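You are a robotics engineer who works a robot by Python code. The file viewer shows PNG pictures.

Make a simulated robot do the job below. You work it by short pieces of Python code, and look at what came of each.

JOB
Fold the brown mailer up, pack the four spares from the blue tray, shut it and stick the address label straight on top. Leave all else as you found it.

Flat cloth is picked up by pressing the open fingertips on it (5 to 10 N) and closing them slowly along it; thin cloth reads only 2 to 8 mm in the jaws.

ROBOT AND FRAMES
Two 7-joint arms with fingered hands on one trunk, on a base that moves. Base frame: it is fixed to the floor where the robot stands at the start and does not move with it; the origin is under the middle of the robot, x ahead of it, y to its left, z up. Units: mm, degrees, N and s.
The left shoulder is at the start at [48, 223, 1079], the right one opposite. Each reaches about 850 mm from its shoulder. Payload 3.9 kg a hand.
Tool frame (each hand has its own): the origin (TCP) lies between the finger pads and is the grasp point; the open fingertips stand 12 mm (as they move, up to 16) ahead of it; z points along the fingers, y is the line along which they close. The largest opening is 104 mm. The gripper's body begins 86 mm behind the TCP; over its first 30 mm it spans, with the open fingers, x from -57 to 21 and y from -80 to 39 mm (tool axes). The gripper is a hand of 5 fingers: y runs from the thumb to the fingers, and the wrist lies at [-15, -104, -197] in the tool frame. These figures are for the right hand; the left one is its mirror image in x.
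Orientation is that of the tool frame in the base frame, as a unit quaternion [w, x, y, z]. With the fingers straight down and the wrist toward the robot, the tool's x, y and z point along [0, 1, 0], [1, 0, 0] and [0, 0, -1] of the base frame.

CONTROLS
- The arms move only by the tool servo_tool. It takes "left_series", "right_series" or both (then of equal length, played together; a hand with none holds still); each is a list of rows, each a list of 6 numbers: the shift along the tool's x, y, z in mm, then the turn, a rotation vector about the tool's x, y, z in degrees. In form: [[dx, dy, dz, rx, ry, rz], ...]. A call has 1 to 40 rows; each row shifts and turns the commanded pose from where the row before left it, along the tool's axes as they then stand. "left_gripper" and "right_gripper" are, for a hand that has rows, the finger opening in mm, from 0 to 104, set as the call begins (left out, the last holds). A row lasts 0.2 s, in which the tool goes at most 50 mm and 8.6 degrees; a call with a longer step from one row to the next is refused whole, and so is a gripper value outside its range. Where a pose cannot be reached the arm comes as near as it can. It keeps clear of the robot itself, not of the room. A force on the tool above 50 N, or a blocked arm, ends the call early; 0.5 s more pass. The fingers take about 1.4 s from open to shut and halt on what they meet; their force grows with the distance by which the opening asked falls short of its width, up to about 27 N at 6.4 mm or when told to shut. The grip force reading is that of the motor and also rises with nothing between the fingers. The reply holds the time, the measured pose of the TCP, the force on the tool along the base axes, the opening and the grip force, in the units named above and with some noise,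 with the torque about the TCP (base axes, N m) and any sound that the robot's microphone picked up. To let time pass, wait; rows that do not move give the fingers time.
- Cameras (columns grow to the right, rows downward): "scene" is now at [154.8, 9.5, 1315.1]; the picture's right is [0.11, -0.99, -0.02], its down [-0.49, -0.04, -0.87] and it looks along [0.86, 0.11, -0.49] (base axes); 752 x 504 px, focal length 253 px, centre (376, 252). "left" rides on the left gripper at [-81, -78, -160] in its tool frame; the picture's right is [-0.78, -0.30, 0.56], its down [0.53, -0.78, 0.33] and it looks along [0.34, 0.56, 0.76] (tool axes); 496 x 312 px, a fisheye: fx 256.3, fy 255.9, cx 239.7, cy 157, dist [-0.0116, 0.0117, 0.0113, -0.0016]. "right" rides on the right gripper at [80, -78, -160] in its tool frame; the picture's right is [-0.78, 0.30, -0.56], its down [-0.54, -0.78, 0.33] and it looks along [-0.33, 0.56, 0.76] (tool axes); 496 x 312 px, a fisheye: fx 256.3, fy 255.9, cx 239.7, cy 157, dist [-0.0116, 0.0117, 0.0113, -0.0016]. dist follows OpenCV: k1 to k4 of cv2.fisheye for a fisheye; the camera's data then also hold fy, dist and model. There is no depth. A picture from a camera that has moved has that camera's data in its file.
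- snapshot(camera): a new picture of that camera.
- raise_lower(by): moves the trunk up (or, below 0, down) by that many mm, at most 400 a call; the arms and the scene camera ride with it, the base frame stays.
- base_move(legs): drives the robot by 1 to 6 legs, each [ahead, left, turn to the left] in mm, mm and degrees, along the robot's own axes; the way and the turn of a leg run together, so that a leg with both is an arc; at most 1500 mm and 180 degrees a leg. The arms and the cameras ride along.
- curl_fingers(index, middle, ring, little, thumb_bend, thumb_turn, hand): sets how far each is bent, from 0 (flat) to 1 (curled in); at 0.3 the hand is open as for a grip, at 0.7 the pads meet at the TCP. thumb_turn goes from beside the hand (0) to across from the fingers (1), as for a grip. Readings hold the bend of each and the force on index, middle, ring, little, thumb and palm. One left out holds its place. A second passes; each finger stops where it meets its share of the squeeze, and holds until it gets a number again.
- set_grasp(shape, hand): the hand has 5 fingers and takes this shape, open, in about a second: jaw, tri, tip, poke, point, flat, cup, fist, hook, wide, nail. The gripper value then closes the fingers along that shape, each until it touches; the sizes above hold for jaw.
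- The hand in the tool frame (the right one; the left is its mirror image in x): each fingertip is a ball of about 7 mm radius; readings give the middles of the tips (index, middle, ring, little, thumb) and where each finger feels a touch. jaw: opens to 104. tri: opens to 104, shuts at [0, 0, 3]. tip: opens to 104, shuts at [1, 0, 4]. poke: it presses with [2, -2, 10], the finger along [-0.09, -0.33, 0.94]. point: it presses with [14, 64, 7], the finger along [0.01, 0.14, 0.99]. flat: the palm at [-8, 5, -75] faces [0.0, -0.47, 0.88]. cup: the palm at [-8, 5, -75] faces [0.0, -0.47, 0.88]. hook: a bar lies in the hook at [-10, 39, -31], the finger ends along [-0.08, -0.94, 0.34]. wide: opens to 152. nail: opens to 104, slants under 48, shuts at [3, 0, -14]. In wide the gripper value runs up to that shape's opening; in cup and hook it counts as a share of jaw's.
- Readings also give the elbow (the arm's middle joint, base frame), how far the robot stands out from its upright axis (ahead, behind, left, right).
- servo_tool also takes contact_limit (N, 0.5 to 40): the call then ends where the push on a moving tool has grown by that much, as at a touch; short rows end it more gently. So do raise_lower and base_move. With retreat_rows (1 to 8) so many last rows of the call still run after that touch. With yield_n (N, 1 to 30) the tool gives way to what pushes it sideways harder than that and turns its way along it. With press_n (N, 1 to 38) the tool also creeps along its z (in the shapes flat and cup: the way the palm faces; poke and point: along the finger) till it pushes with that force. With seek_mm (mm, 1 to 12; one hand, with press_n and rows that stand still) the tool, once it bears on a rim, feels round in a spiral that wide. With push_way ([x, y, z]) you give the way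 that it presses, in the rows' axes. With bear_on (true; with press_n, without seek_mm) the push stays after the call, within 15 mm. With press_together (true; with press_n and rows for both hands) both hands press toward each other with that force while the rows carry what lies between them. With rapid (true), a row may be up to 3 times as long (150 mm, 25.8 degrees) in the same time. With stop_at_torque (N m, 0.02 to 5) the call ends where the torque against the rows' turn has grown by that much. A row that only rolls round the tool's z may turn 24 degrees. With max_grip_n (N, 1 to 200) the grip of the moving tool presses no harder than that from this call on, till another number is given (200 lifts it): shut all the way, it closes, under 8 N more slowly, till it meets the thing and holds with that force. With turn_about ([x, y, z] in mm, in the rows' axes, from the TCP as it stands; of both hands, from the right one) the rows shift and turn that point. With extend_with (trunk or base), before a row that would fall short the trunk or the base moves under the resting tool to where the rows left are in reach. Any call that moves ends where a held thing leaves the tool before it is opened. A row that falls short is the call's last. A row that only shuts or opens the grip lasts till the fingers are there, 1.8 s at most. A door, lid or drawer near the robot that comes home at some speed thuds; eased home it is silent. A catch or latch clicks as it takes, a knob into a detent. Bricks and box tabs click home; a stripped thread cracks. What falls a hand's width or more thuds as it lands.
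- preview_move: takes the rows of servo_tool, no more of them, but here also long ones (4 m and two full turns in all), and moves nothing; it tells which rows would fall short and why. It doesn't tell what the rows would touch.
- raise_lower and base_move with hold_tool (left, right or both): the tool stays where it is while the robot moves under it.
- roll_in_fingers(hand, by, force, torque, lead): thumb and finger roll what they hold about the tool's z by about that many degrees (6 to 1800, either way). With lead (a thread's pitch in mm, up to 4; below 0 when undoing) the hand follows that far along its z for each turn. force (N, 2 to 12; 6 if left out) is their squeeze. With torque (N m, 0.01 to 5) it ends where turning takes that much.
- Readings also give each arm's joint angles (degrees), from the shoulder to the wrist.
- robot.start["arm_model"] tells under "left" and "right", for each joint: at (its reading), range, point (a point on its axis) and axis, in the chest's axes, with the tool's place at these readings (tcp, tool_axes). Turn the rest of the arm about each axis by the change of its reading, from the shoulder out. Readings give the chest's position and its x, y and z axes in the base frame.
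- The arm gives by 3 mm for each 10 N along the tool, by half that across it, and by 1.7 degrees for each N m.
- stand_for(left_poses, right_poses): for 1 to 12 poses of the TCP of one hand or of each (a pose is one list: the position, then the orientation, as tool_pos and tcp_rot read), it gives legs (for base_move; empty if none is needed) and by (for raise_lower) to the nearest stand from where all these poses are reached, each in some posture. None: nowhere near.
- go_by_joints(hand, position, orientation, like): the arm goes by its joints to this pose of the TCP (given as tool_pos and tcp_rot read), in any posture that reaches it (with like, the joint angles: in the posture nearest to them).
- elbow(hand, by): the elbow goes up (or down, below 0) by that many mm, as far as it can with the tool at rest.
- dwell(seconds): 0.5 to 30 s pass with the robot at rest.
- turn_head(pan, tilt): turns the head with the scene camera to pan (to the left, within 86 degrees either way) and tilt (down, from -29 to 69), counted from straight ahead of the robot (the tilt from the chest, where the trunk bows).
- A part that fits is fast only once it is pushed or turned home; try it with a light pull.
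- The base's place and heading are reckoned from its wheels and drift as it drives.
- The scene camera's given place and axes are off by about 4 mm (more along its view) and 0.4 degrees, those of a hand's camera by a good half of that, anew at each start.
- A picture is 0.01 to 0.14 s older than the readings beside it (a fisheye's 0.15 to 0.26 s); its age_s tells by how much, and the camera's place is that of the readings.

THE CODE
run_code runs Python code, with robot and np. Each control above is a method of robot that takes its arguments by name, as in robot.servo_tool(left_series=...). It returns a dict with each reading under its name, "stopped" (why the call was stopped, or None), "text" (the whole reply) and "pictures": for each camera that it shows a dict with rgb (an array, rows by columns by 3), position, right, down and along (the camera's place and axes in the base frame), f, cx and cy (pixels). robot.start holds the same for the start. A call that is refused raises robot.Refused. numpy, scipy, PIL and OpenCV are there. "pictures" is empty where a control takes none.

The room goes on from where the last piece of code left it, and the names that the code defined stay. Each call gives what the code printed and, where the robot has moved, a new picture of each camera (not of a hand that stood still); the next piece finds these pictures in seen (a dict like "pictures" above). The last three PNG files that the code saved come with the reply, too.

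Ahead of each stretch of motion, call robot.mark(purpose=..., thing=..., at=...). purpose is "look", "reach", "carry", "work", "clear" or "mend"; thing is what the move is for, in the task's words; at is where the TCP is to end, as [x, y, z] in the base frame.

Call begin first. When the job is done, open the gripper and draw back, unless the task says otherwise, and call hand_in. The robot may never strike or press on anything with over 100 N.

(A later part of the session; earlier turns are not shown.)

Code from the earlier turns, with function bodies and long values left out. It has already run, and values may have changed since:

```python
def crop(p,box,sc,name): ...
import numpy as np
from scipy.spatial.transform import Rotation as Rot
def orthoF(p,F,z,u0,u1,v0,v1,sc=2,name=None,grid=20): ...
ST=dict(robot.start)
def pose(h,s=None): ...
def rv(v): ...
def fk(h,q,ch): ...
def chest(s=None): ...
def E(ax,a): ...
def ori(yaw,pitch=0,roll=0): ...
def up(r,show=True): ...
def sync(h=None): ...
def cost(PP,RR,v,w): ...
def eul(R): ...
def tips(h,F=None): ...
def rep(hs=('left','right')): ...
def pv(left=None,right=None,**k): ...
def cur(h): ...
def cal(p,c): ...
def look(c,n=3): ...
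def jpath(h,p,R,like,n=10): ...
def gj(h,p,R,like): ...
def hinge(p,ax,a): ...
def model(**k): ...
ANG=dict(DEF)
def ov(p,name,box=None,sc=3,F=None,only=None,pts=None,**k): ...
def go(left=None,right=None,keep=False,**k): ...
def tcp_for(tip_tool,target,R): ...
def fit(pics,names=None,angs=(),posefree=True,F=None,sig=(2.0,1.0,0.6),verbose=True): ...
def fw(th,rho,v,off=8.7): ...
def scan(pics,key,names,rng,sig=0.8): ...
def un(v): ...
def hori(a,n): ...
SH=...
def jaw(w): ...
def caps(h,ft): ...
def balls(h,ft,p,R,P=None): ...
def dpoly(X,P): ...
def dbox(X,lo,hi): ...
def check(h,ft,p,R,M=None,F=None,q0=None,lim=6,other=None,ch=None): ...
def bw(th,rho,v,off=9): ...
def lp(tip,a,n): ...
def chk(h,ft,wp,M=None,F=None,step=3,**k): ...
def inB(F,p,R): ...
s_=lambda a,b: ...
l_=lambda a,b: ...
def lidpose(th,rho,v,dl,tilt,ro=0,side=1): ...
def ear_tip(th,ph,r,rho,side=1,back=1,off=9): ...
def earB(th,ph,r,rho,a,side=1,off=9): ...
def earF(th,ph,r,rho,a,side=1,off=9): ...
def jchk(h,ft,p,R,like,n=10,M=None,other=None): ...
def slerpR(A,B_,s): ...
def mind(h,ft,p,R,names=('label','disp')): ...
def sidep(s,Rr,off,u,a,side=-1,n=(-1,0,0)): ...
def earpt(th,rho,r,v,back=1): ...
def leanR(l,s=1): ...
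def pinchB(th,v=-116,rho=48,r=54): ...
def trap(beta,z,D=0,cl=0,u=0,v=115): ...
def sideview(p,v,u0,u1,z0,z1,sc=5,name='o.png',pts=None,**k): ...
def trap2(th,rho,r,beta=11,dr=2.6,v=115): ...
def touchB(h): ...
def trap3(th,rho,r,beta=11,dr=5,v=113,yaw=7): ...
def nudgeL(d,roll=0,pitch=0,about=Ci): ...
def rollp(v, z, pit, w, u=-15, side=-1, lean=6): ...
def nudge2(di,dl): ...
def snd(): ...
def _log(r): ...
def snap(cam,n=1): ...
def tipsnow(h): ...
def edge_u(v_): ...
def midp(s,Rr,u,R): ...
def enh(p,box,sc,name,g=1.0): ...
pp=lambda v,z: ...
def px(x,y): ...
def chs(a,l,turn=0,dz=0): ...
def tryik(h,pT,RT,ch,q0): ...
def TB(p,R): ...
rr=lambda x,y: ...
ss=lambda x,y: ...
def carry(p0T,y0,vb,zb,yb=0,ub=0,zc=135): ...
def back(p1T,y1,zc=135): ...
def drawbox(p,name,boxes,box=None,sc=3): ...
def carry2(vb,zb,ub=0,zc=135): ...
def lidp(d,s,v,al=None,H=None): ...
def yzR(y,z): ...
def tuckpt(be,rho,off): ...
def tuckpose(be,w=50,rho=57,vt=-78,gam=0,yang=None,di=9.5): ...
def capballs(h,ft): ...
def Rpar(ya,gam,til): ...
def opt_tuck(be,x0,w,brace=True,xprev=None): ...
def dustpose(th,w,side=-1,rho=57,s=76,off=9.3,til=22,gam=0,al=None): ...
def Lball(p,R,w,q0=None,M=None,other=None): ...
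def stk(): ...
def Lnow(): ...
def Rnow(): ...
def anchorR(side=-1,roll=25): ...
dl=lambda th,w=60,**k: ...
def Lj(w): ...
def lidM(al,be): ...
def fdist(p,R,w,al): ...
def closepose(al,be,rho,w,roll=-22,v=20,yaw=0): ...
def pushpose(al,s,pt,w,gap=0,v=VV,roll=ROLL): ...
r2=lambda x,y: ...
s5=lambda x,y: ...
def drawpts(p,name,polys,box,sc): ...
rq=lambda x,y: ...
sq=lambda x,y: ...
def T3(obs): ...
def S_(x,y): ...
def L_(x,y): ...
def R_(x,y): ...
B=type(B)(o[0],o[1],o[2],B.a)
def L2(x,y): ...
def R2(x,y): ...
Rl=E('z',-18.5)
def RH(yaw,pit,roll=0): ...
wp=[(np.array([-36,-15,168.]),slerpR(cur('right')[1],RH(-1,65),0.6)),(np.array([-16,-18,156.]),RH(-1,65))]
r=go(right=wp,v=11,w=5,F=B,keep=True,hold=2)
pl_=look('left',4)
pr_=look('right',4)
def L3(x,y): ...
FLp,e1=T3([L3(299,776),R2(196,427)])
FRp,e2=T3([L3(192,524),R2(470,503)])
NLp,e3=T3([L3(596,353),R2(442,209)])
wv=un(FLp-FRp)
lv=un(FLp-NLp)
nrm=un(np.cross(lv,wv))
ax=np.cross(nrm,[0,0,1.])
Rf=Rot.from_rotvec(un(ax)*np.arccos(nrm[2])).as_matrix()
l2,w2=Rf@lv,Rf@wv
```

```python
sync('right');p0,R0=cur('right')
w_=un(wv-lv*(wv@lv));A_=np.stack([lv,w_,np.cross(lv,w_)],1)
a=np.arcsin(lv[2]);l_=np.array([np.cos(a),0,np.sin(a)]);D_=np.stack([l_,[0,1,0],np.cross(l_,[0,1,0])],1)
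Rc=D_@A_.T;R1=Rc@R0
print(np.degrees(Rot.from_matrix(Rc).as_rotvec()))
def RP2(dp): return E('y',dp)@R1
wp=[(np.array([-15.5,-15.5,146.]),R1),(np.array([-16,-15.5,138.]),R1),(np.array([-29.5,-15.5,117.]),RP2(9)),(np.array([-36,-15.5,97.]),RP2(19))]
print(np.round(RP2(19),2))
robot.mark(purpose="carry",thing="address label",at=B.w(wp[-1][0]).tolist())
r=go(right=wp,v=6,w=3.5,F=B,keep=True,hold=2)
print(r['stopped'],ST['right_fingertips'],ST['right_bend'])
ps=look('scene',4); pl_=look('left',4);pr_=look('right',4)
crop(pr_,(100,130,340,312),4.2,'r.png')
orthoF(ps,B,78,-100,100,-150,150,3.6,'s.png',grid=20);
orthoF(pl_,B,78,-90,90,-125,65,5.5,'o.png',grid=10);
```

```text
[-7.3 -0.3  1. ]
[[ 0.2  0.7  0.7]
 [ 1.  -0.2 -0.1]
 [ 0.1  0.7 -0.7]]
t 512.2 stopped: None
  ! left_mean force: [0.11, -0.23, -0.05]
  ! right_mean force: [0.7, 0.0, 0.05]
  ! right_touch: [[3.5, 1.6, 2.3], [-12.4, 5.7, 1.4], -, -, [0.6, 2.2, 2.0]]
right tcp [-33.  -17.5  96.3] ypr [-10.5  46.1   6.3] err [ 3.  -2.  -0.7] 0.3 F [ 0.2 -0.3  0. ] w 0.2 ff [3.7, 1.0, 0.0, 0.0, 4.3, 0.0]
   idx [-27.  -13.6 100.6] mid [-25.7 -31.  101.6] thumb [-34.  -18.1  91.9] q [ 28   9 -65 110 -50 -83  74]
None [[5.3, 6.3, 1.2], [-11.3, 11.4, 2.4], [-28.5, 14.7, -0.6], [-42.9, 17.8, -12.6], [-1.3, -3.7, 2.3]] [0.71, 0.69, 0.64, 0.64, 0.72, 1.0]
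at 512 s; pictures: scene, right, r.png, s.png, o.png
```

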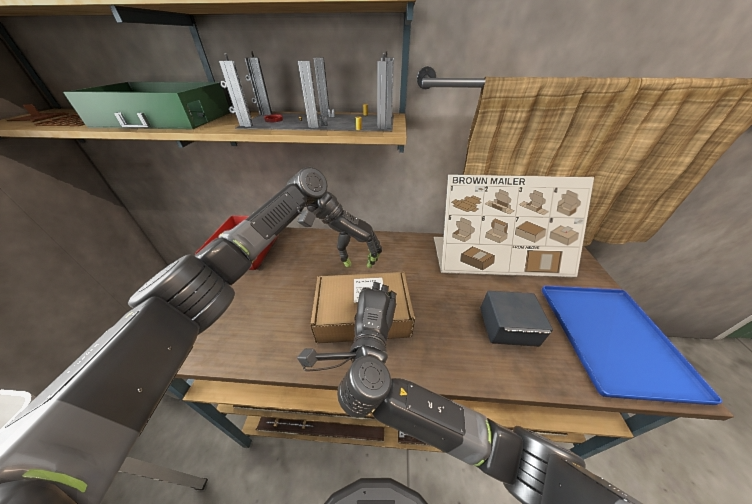

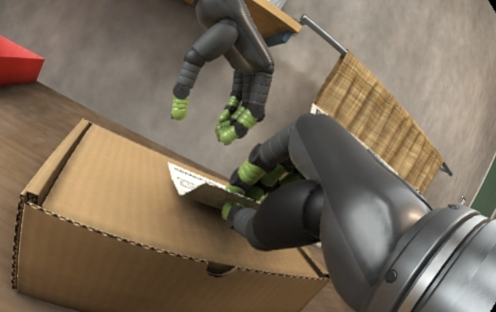

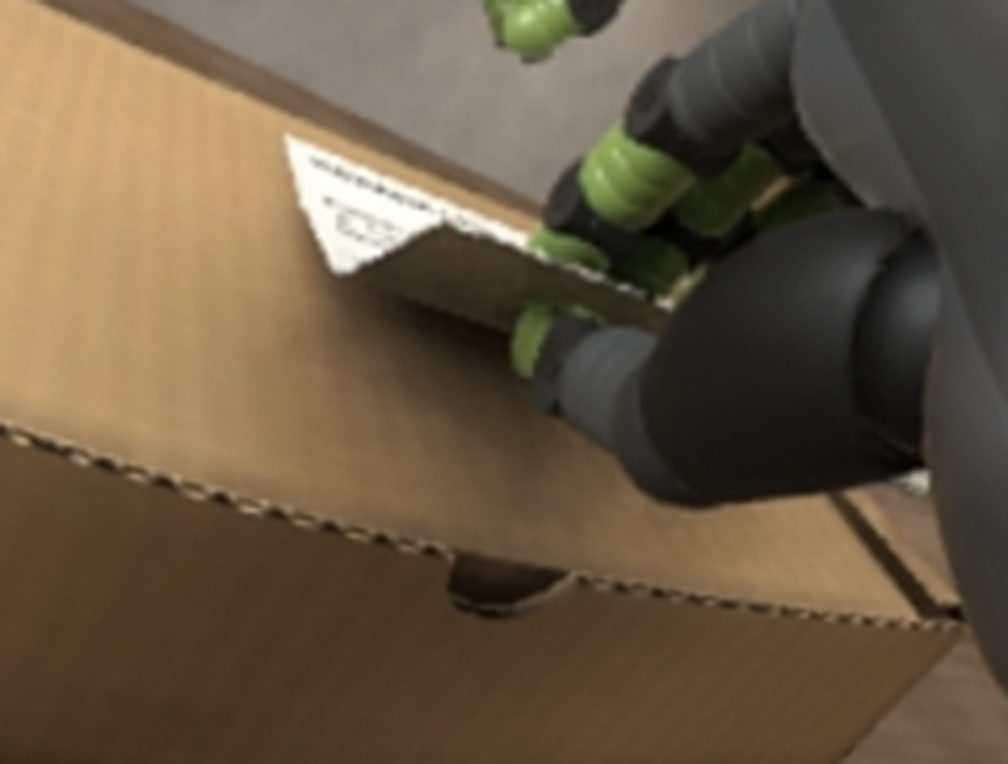

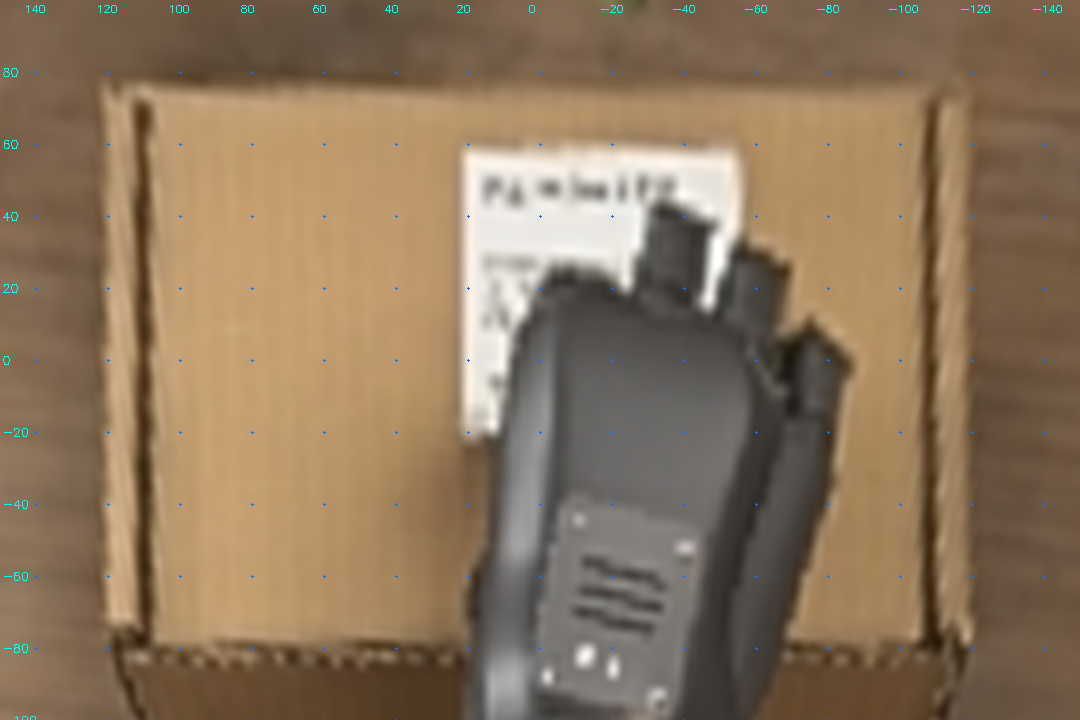

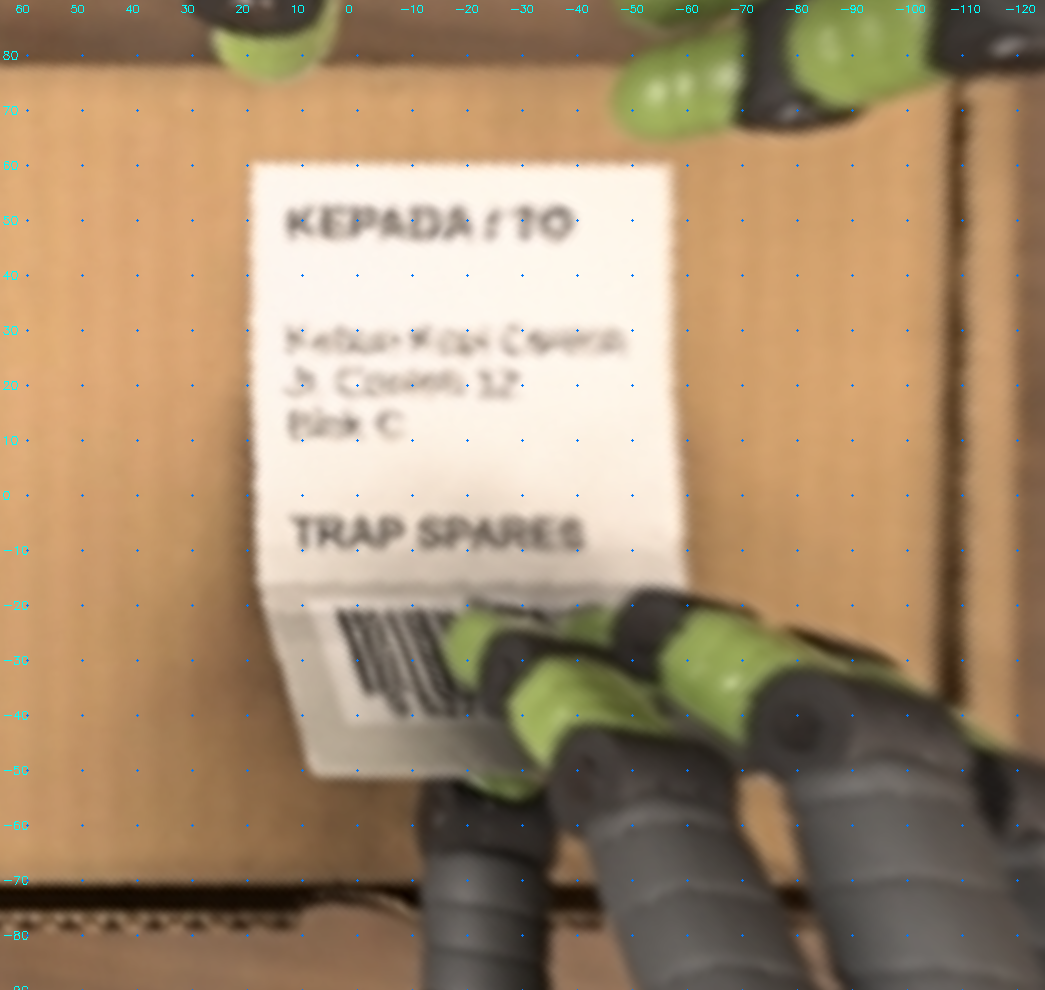

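```python
sync('left')
RL=ori(-95,0.5,-4)
robot.mark(purpose="work",thing="address label",at=B.w(np.array([40,-19,89.])).tolist())
r=go(left=[(np.array([48,-13,112.]),RL),(np.array([40,-19,99.]),RL)],v=14,F=B,keep=True,quiet=True)
print(r['stopped'],np.round(tips('left'),1))
r=go(left=[(np.array([40,-19,95.]),RL)],v=6,F=B,hold=7,press_n=22,bear_on=True,keep=True,push_way=(RL.T@[0,0,-1.]).tolist())
print(r['stopped'],snd(),touchB('left'))
ps=look('scene',4); pl_=look('left',4)
orthoF(pl_,B,78,-90,90,-125,65,5.5,'o.png',grid=10);
```

```text
None [[ 33.  -46.8  97.2]
 [ 50.4 -47.8  95.1]
 [ 66.4 -49.6  98.6]
 [ 81.6 -52.5 110. ]
 [ 43.6   7.8  97.5]]
t 515.4 stopped: None
  ! left_mean force: [-2.14, 1.19, 17.63]
  ! left_touch: [-, [14.5, 24.0, 10.9], -, -, [4.8, -32.1, 11.0]]
  ! right_mean force: [1.4, -0.21, -0.32]
  ! right_touch: [[3.3, 2.4, 3.1], [-13.0, 4.8, 3.7], -, -, [1.0, 1.0, 1.2]]
left tcp [ 40.7 -21.9  90.4] ypr [-94.7   0.4  -3. ] err [ 0.7 -2.9 -4.6] 1.0 F [-1.9  2.3 20.8] w 41.5 ff [0.0, 8.0, 0.1, 0.1, 13.1, 0.1]
   idx [ 32.2 -48.5  87.2] mid [ 49.7 -49.6  87. ] thumb [42.8  7.3 87.2] q [ 72  13 -60  56  92 -79 -55]
None [] [None, [52.6, -47.1, 78.9], None, None, [47.5, 9.6, 78.9]]
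at 515 s; pictures: scene, left, o.png
```

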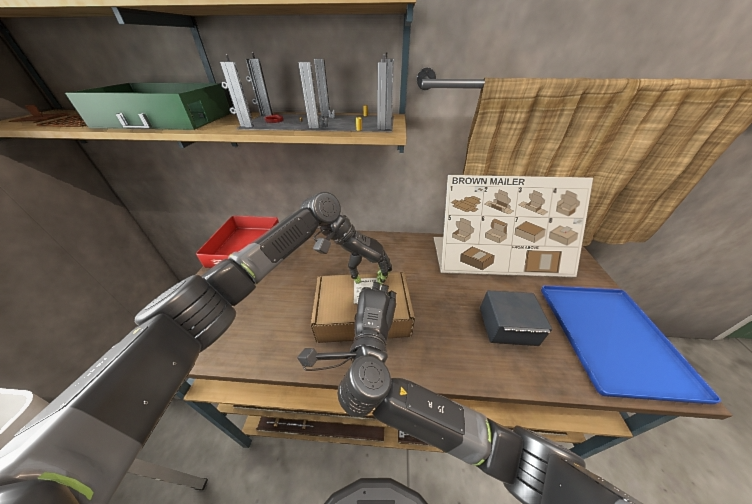

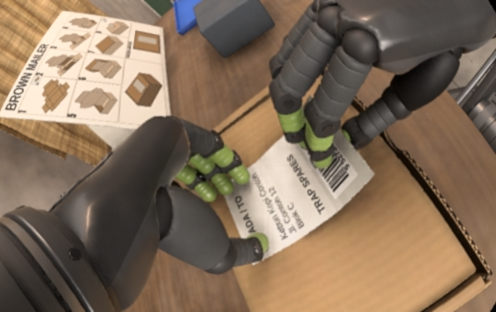

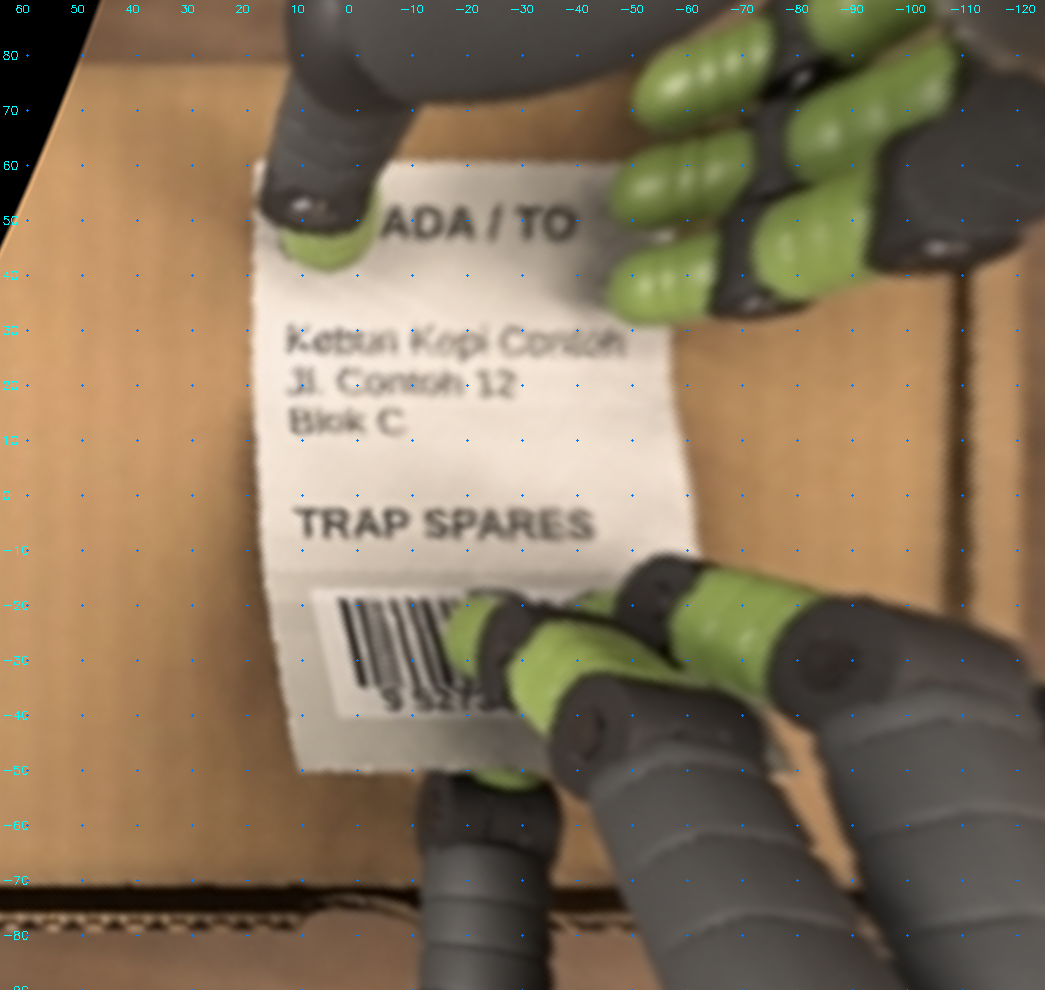

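```python
robot.mark(purpose="clear",thing="address label",at=B.w(np.array([-60,-18,92.])).tolist())
r=robot.curl_fingers(index=0.57,middle=0.57,ring=0.57,little=0.57,hand='right');up(r,False)
print(r['stopped']);print('\n'.join(l for l in r['text'].split('\n') if l.startswith(('right_finger','right_bend','right_touch','right_mean','left_still','left_finger f','left_mean'))))
print(tips('right'),touchB('right'))
ps=look('scene',4); pl_=look('left',4);pr_=look('right',4)
crop(pr_,(150,140,290,260),7,'r.png')
orthoF(pl_,B,78,-90,90,-125,65,5.5,'o.png',grid=10);
```

```text
None
left_mean force: [-2.65, 3.06, 22.14]
left_still pressing with: 22
left_finger forces: [0.0, 10.9, 0.1, 0.0, 11.2, 0.1]
right_mean force: [1.08, -0.7, -0.27]
right_finger_force: 1.1
right_bend: [0.6, 0.57, 0.56, 0.56, 0.69, 1.0]
right_finger forces: [0.0, 0.1, 0.0, 0.0, 0.7, 0.0]
right_fingertips: [[4.2, 22.9, 1.2], [-11.1, 26.9, 0.7], [-26.8, 24.8, -0.3], [-43.1, 27.9, -12.7], [-0.8, -7.6, 1.6]]
right_touch: [-, -, -, -, [0.8, -1.9, -1.6]]
[[-18.4 -16.8 113.7]
 [-18.8 -32.5 115.2]
 [-23.8 -47.4 112.6]
 [-33.6 -63.3 121.5]
 [-39.3 -15.5  91. ]] [None, None, None, None, [-37.5, -14.9, 97.4]]
at 517 s; pictures: scene, right, r.png, o.png
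```

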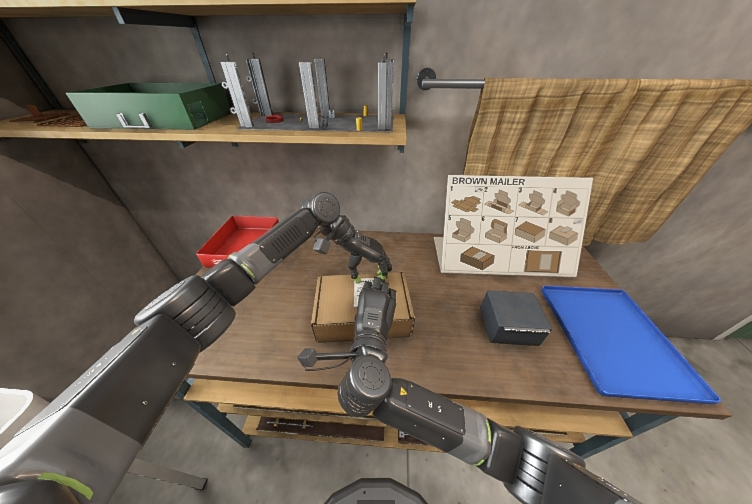

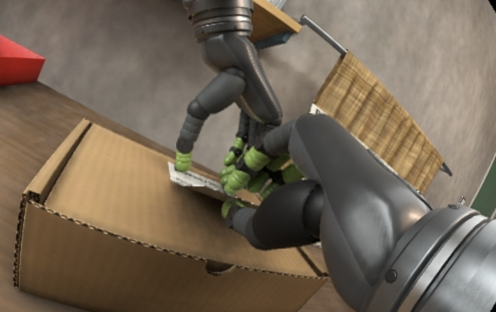

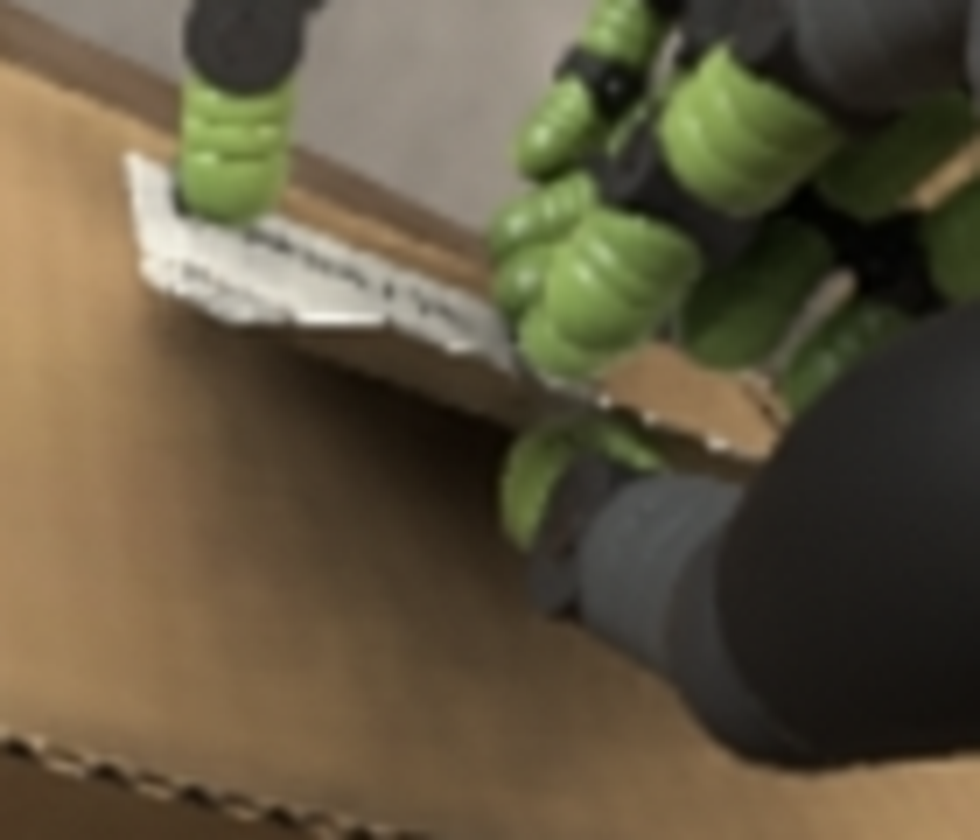

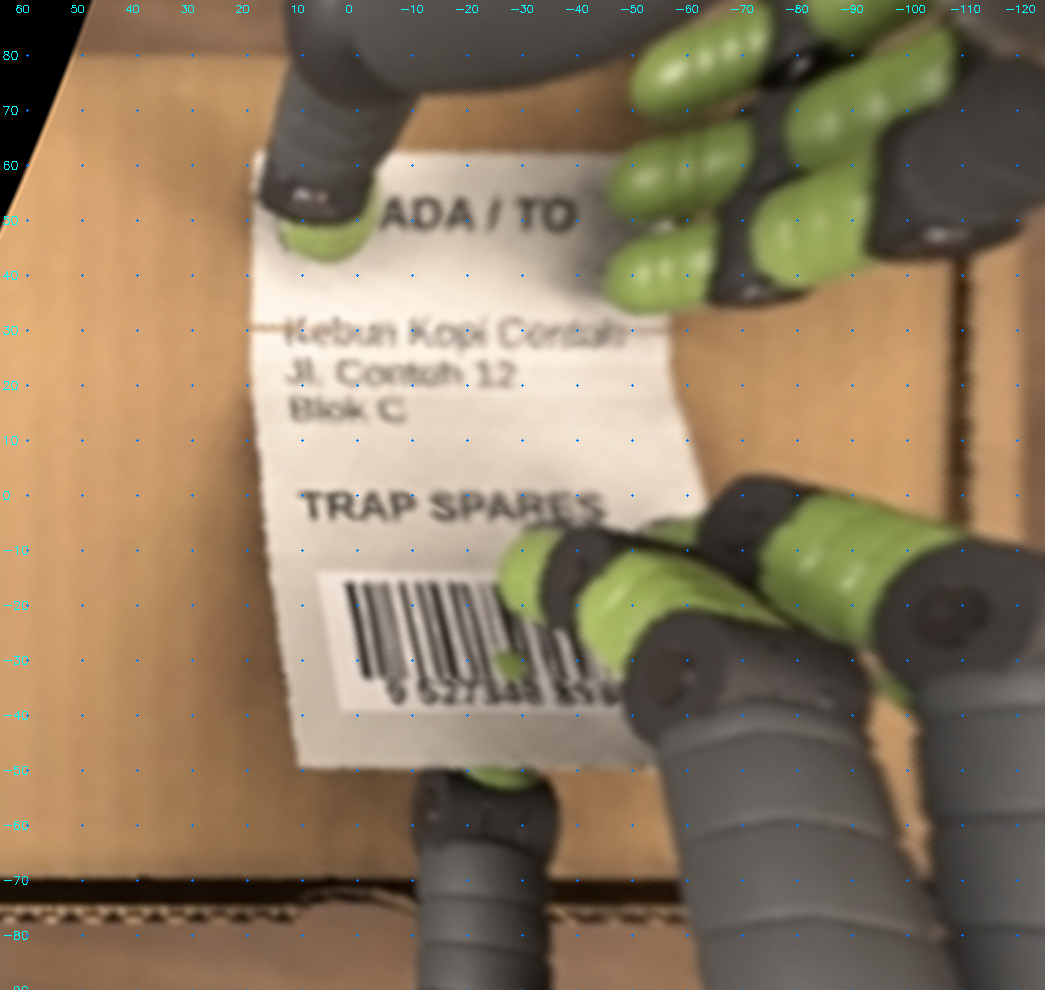

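```python
def Lreal():
    p,R=pose('left');q=ST['left_joint angles'];P=fk('left',q,chest())[2];return balls('left',(np.array(ST['left_fingertips'])*[-1,1,1]).tolist(),p,R,P)
Lb=Lreal()
sync('right');p0,R0=cur('right');tc=np.array(ST['right_fingertips'][4]);c0=p0+R0@tc;print(p0,c0)
for dp in (0,15,25,32):
    R=E('y',dp)@R0;p=c0+[-dp/25,0,-dp/14]-R@tc
    _,Rb=check('right',ST['right_fingertips'],p,R,model(**ANG),B,lim=5)
    d=np.linalg.norm(Rb[1][:,None]-Lb[1][None],axis=2)-Rb[2][:,None]-Lb[2][None];i,j=np.unravel_index(d.argmin(),d.shape);print('      ',Rb[0][i],Lb[0][j],round(d[i,j]),np.round(np.array(ST['right_fingertips'])@R.T+p)[:3].tolist())
```

```text
[-35.2 -16.1  97.6] [-39.3 -15.5  91. ]
   [-35 -16  98] q [ 24   7 -61 110 -53 -79  71]  []
       m2 palm 41 [[-18.0, -17.0, 114.0], [-19.0, -33.0, 115.0], [-24.0, -47.0, 113.0]]
   [-34 -16  95] q [ 28   3 -55 111 -36 -88  58]  ['t3/lid 5']
       m1 palm 29 [[-14.0, -17.0, 106.0], [-14.0, -33.0, 108.0], [-19.0, -47.0, 107.0]]
   [-34 -16  93] q [ 31   0 -51 110 -27 -95  52]  ['t3/lid 4']
       m1 palm 20 [[-12.0, -17.0, 101.0], [-12.0, -33.0, 102.0], [-17.0, -47.0, 102.0]]
   [-34 -16  92] q [  34   -2  -48  107  -20 -100   50]  ['t3/lid 3']
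       m1 palm 16 [[-11.0, -17.0, 97.0], [-10.0, -33.0, 98.0], [-16.0, -47.0, 99.0]]
at 517 s; pictures: none, as the robot has not moved
```

```python
wp=[]
for dp in (10,20,28):
    R=E('y',dp)@R0;wp.append((c0+[-dp/20,0,-dp/16]-R@tc,R))
def show():
    global ps,pl_,pr_
    print('R F',ST.get('right_mean force'),ST['right_wrist_force'],'ff',ST['right_finger forces'],'thumb',ST['right_fingertips'][4],np.round(tips('right')[4],1),'touch',touchB('right'))
    print('L F',ST.get('left_mean force'),ST['left_finger forces'],touchB('left'))
    ps=look('scene',4); pl_=look('left',4);pr_=look('right',4)
    crop(pr_,(150,140,290,260),7,'r.png')
    orthoF(pl_,B,78,-90,90,-125,65,5.5,'o.png',grid=10)
r=go(right=wp,v=3,w=5,F=B,keep=True,hold=2,contact_limit=7,quiet=True);print(r['stopped'],snd())
show()
```

```text
None []
R F [0.15, -0.64, -0.02] [-0.4, 1.0, 0.5] ff [0.0, 0.0, 0.1, 0.1, 0.0, 0.1] thumb [1.6, 1.8, -0.8] [-31.7 -15.3  94.8] touch None
L F [-3.41, 4.72, 23.02] [0.0, 14.0, 0.1, 0.0, 8.8, 0.2] [None, [55.5, -47.2, 77.9], None, None, [47.9, 10.0, 77.7]]
at 520 s; pictures: scene, right, r.png, o.png
```

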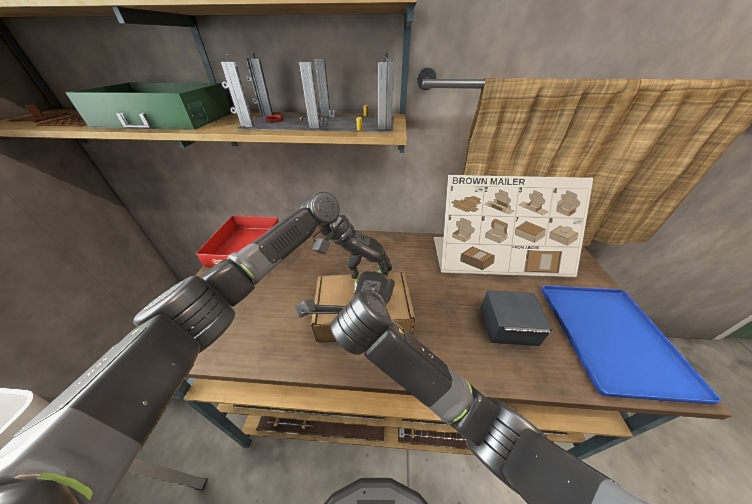

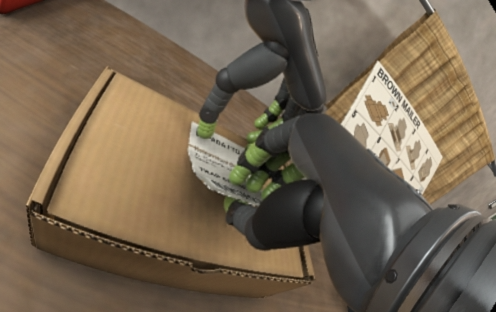

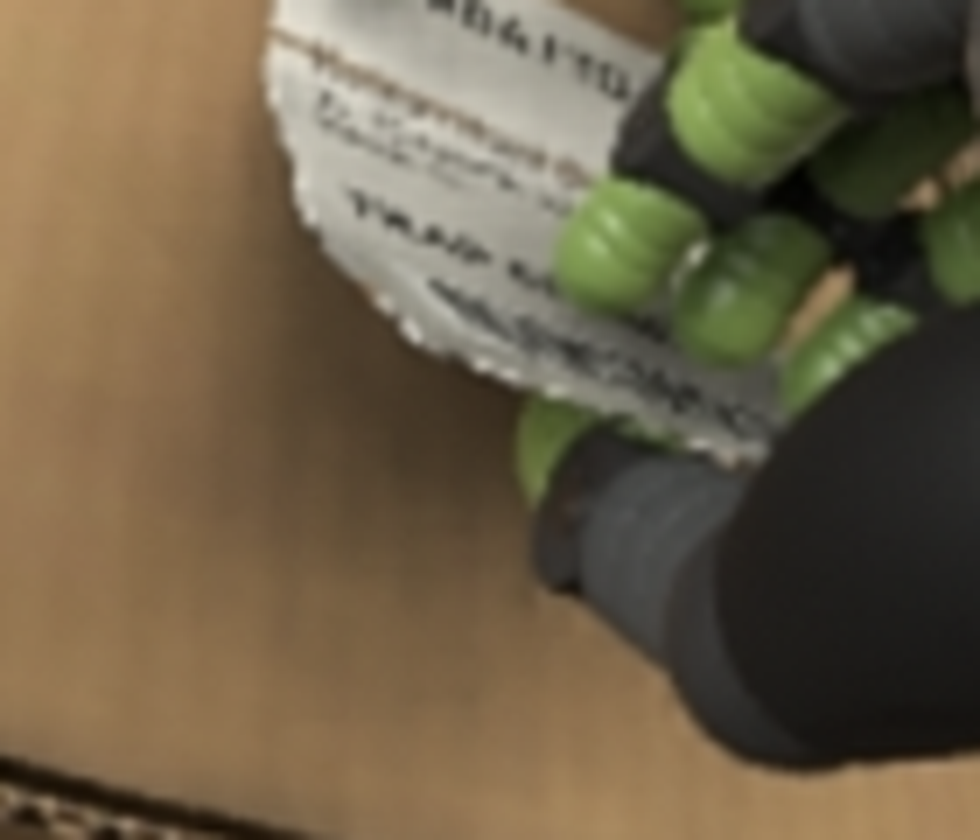

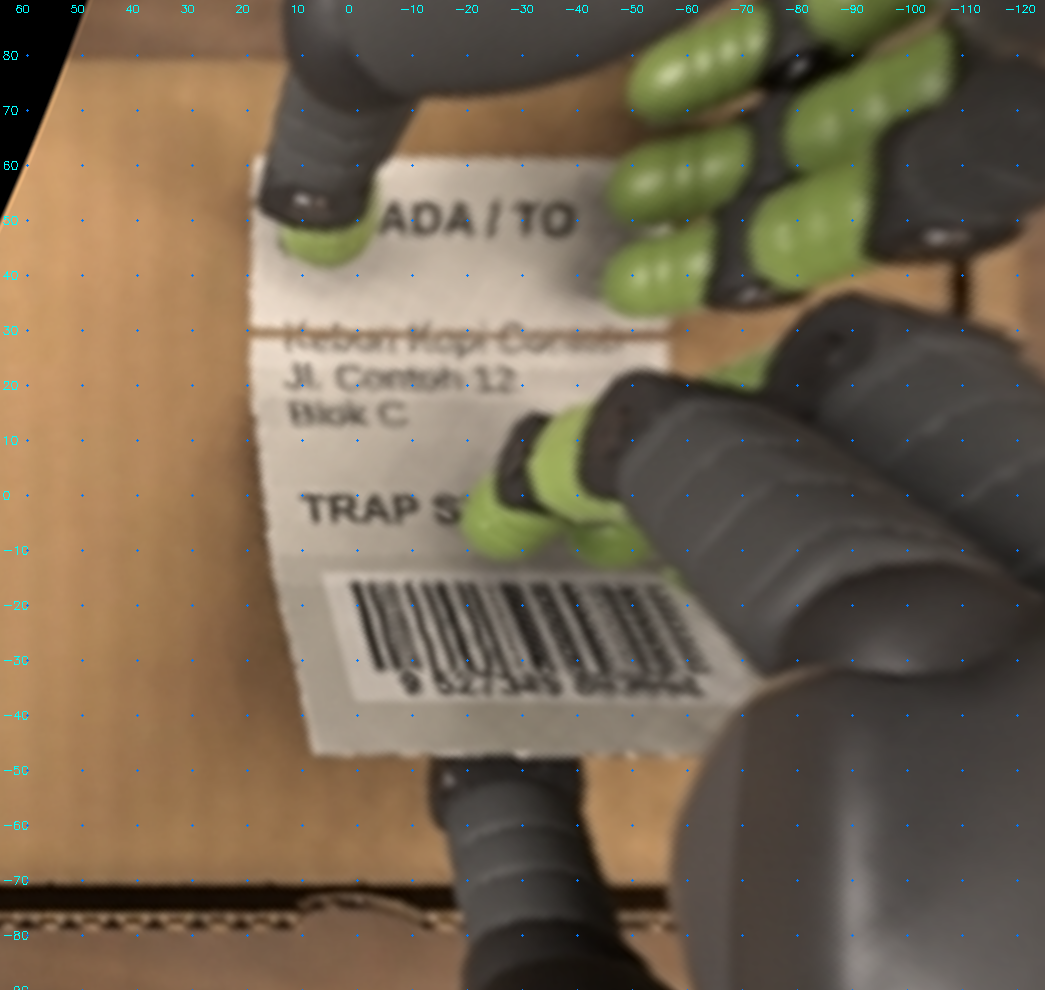

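```python
p1,R1=cur('right')
wp=[(p1+[-14,0,-2.5],R1),(p1+[-40,0,0],E('y',-8)@R1)]
r=go(right=wp,v=3.5,w=3,F=B,keep=True,hold=1,contact_limit=4.5,quiet=True);print(r['stopped'],snd())
show()
```

```text
stopped in row 9 (right hand): the force on the tool changed by as much as was asked; the commanded pose now lies on the row's line, as far along as the tool got []
R F None [0.1, -0.4, 1.2] ff [0.0, 2.6, 0.0, 0.1, 0.8, 0.1] thumb [2.5, 0.3, -1.3] [-55.9 -15.4  91.2] touch [None, [-33.3, -30.9, 87.5], None, None, [-51.0, -16.1, 96.6]]
L F None [0.0, 12.2, 0.0, 0.0, 11.0, 0.0] [None, [54.9, -48.4, 78.0], None, None, [48.3, 8.6, 78.2]]
at 522 s; pictures: scene, right, r.png, o.png
```

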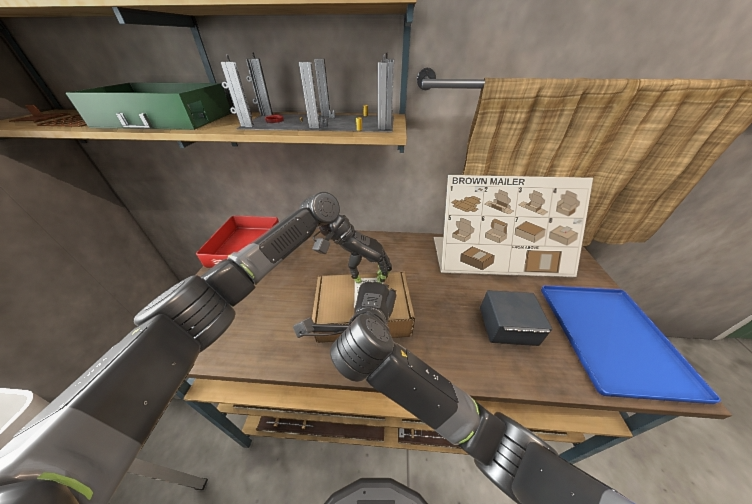

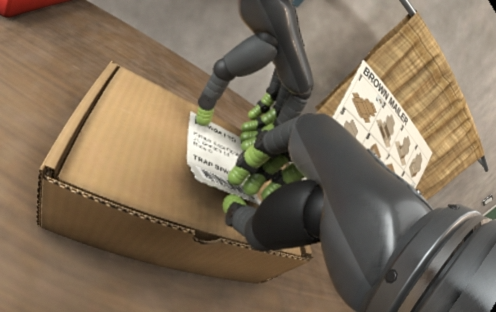

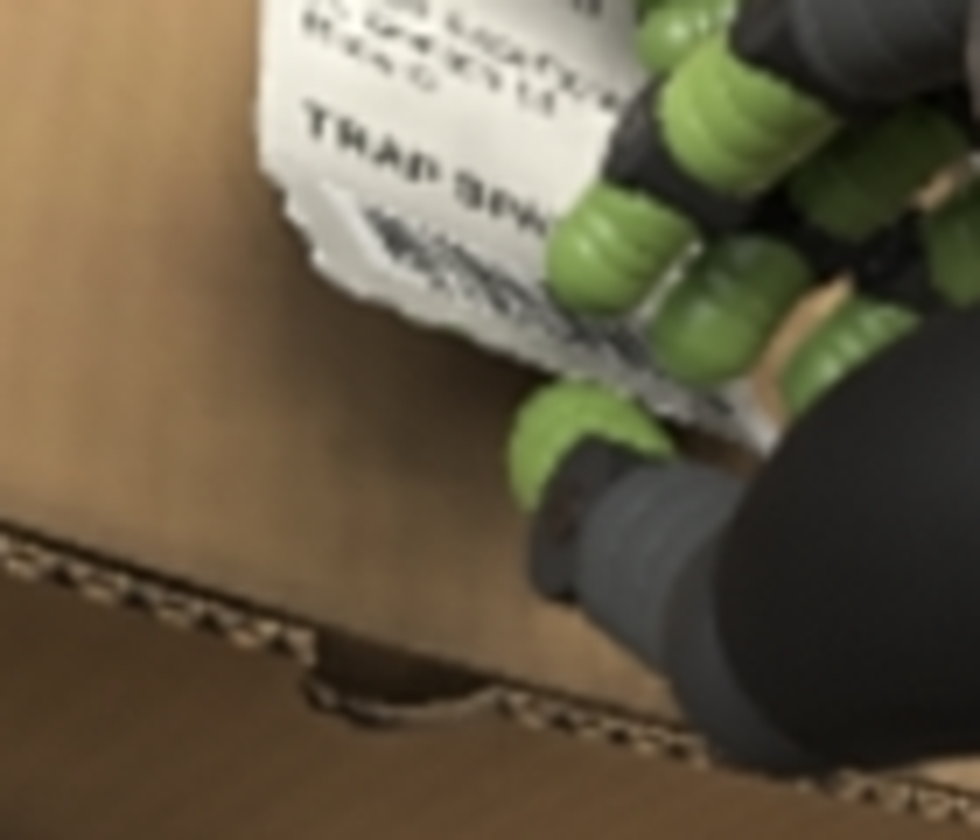

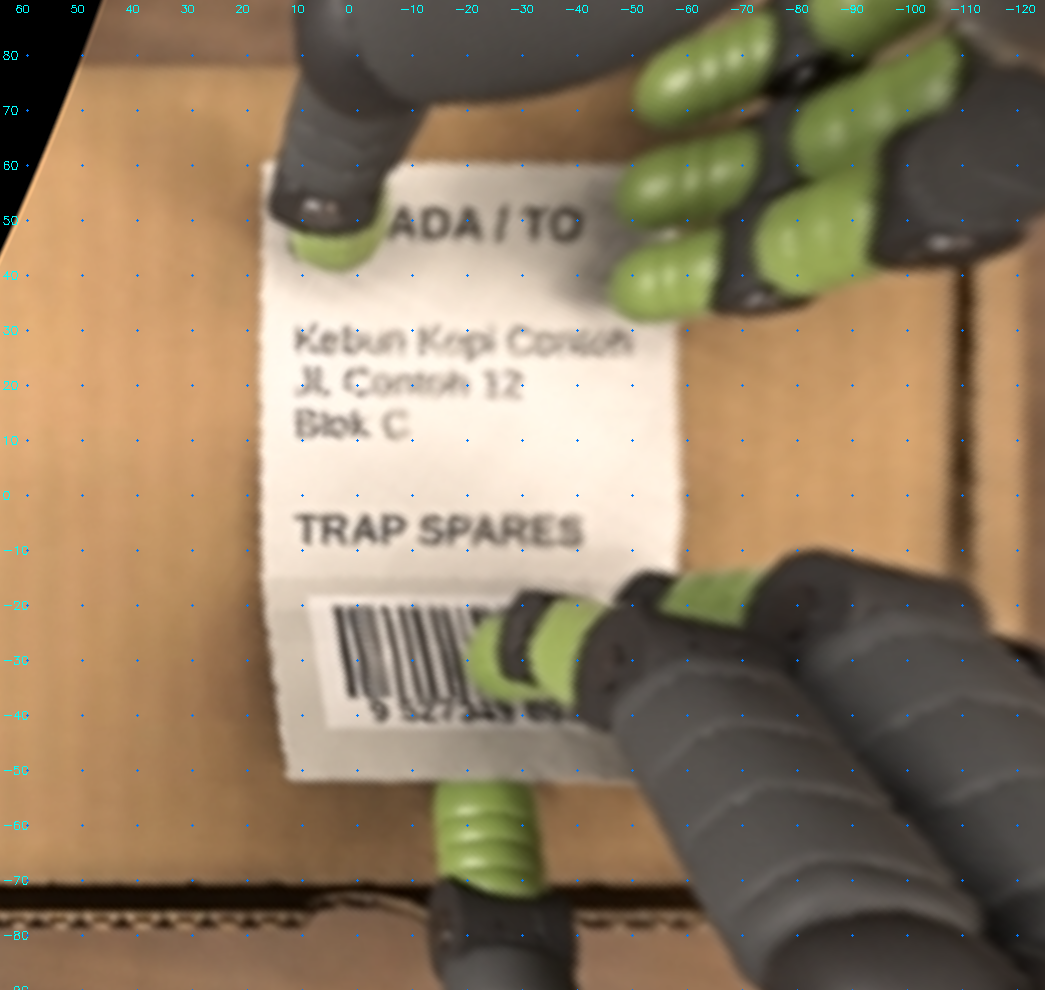

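```python
sync('right');p1,R1=cur('right');tc=np.array(ST['right_fingertips'][4]);c1=p1+R1@tc
Ra=E('y',-10)@R1
wp=[(c1+[-8,0,0]-Ra@tc,Ra)]
r=go(right=wp,v=2.7,w=3.5,F=B,keep=True,contact_limit=6,quiet=True);print(r['stopped'],snd(),ST['right_finger forces'],touchB('right'))
if not r['stopped'] and ST['right_finger forces'][4]<0.35:
    r=go(right=[(np.array([-92,-6,100.]),ori(0,30,0))],v=14,w=5,F=B,keep=True,quiet=True);print(r['stopped'])
show()
```

```text
stopped in row 3 (right hand): the held thing left the tool; the commanded pose is now the measured one [] [0.1, 0.0, 0.0, 0.0, 0.1, 0.0] None
R F None [-0.3, -0.6, 0.0] ff [0.1, 0.0, 0.0, 0.0, 0.1, 0.0] thumb [2.3, 1.7, -0.9] [-63.8 -14.5  92. ] touch None
L F None [0.1, 13.4, 0.1, 0.0, 7.8, 0.0] [None, [55.0, -47.8, 78.5], None, None, [48.8, 10.1, 78.9]]
at 523 s; pictures: scene, right, r.png, o.png
```

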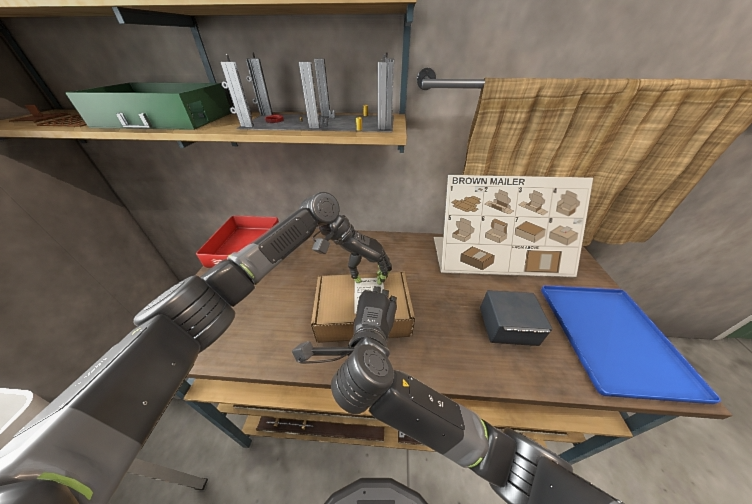

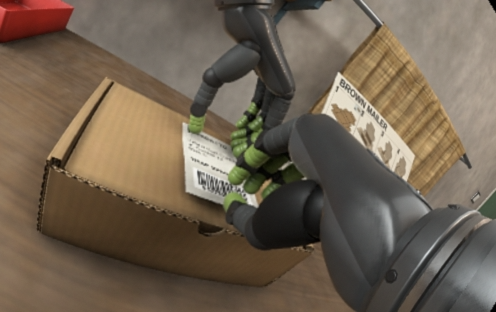

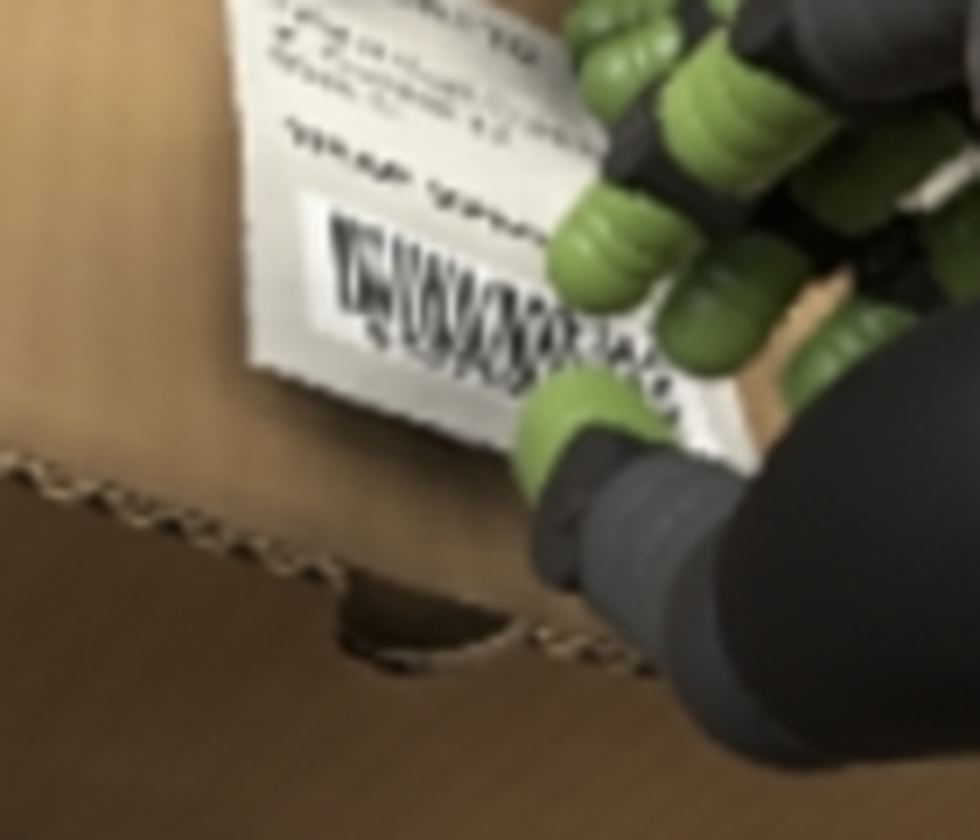

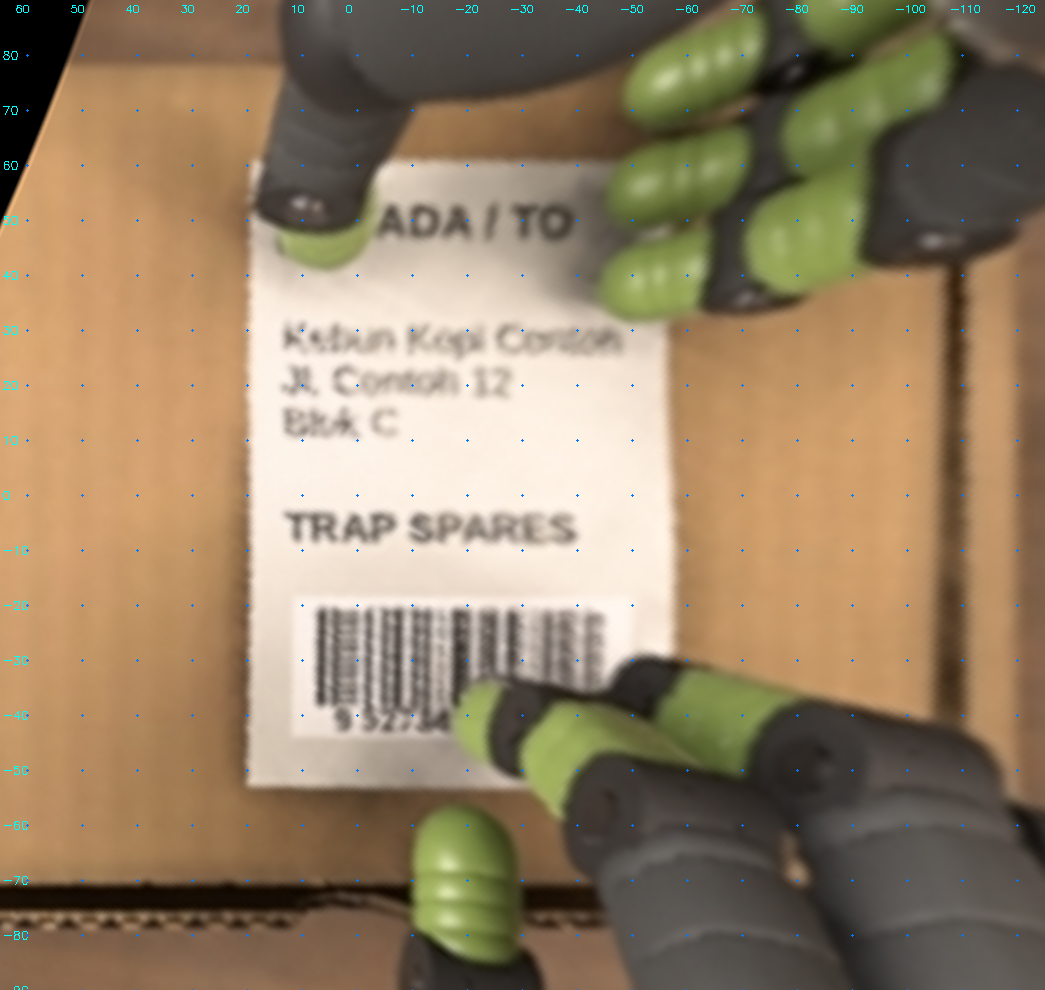

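```python
sync('left');sync('right');pl0,Rl0=cur('left');p1,R1=cur('right')
RL=ori(-95,0,-2);RW=ori(0,22,0)
wpL=[(pl0+[0,0,16],Rl0),(np.array([26,35,112.]),RL),(np.array([12,80,103.]),RL)]
wpR=[(p1+[-6,2,12],R1),(np.array([-76,-8,118.]),RW)]
qL,Lb=check('left',jaw(20),np.array([12,80,89.]),RL,model(**ANG),B)
off=np.array(SH['flat'])@RW.T;print(np.round(off,1))
for um in (57,0,-52):
    p=np.array([um,-18.5,85.5])-off[1]
    _,Rb=check('right',SH['flat'],p,RW,model(**ANG),B,lim=5)
    d=np.linalg.norm(Rb[1][:,None]-Lb[1][None],axis=2)-Rb[2][:,None]-Lb[2][None];i,j=np.unravel_index(d.argmin(),d.shape);print('      ',Rb[0][i],Lb[0][j],round(d[i,j]))
_,Rb=check('right',SH['flat'],wpR[-1][0],RW,model(**ANG),B,lim=5)
d=np.linalg.norm(Rb[1][:,None]-Lb[1][None],axis=2)-Rb[2][:,None]-Lb[2][None];i,j=np.unravel_index(d.argmin(),d.shape);print('      ',Rb[0][i],Lb[0][j],round(d[i,j]))
```

```text
[12 80 89] q [ 68  31 -60  74  96 -80 -55]  ['m3/lid -0', 't3/dL 3']
[[ 79.5  11.9  58.8]
 [ 91.1 -10.1  58.3]
 [ 80.8 -33.2  58.3]
 [ 56.1 -55.1  63. ]
 [ 34.   39.4  64.5]]
   [-34  -8  27] q [ 29   9 -56 107 -20 -79  55]  ['m3/lid 1']
       t3 i2 3
   [-91  -8  27] q [ 22  10 -58 117 -26 -84  54]  ['m3/lid 1']
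       i3 i2 33
   [-143   -8   27] q [ 14  10 -61 124 -33 -87  52]  ['m3/lid 1', 'i3/tuck 4']
       i3 i2 65
   [-76  -8 118] q [ 30   3 -52 122 -20 -96  43]  []
       i3 palm 25
at 523 s; pictures: none, as the robot has not moved
```

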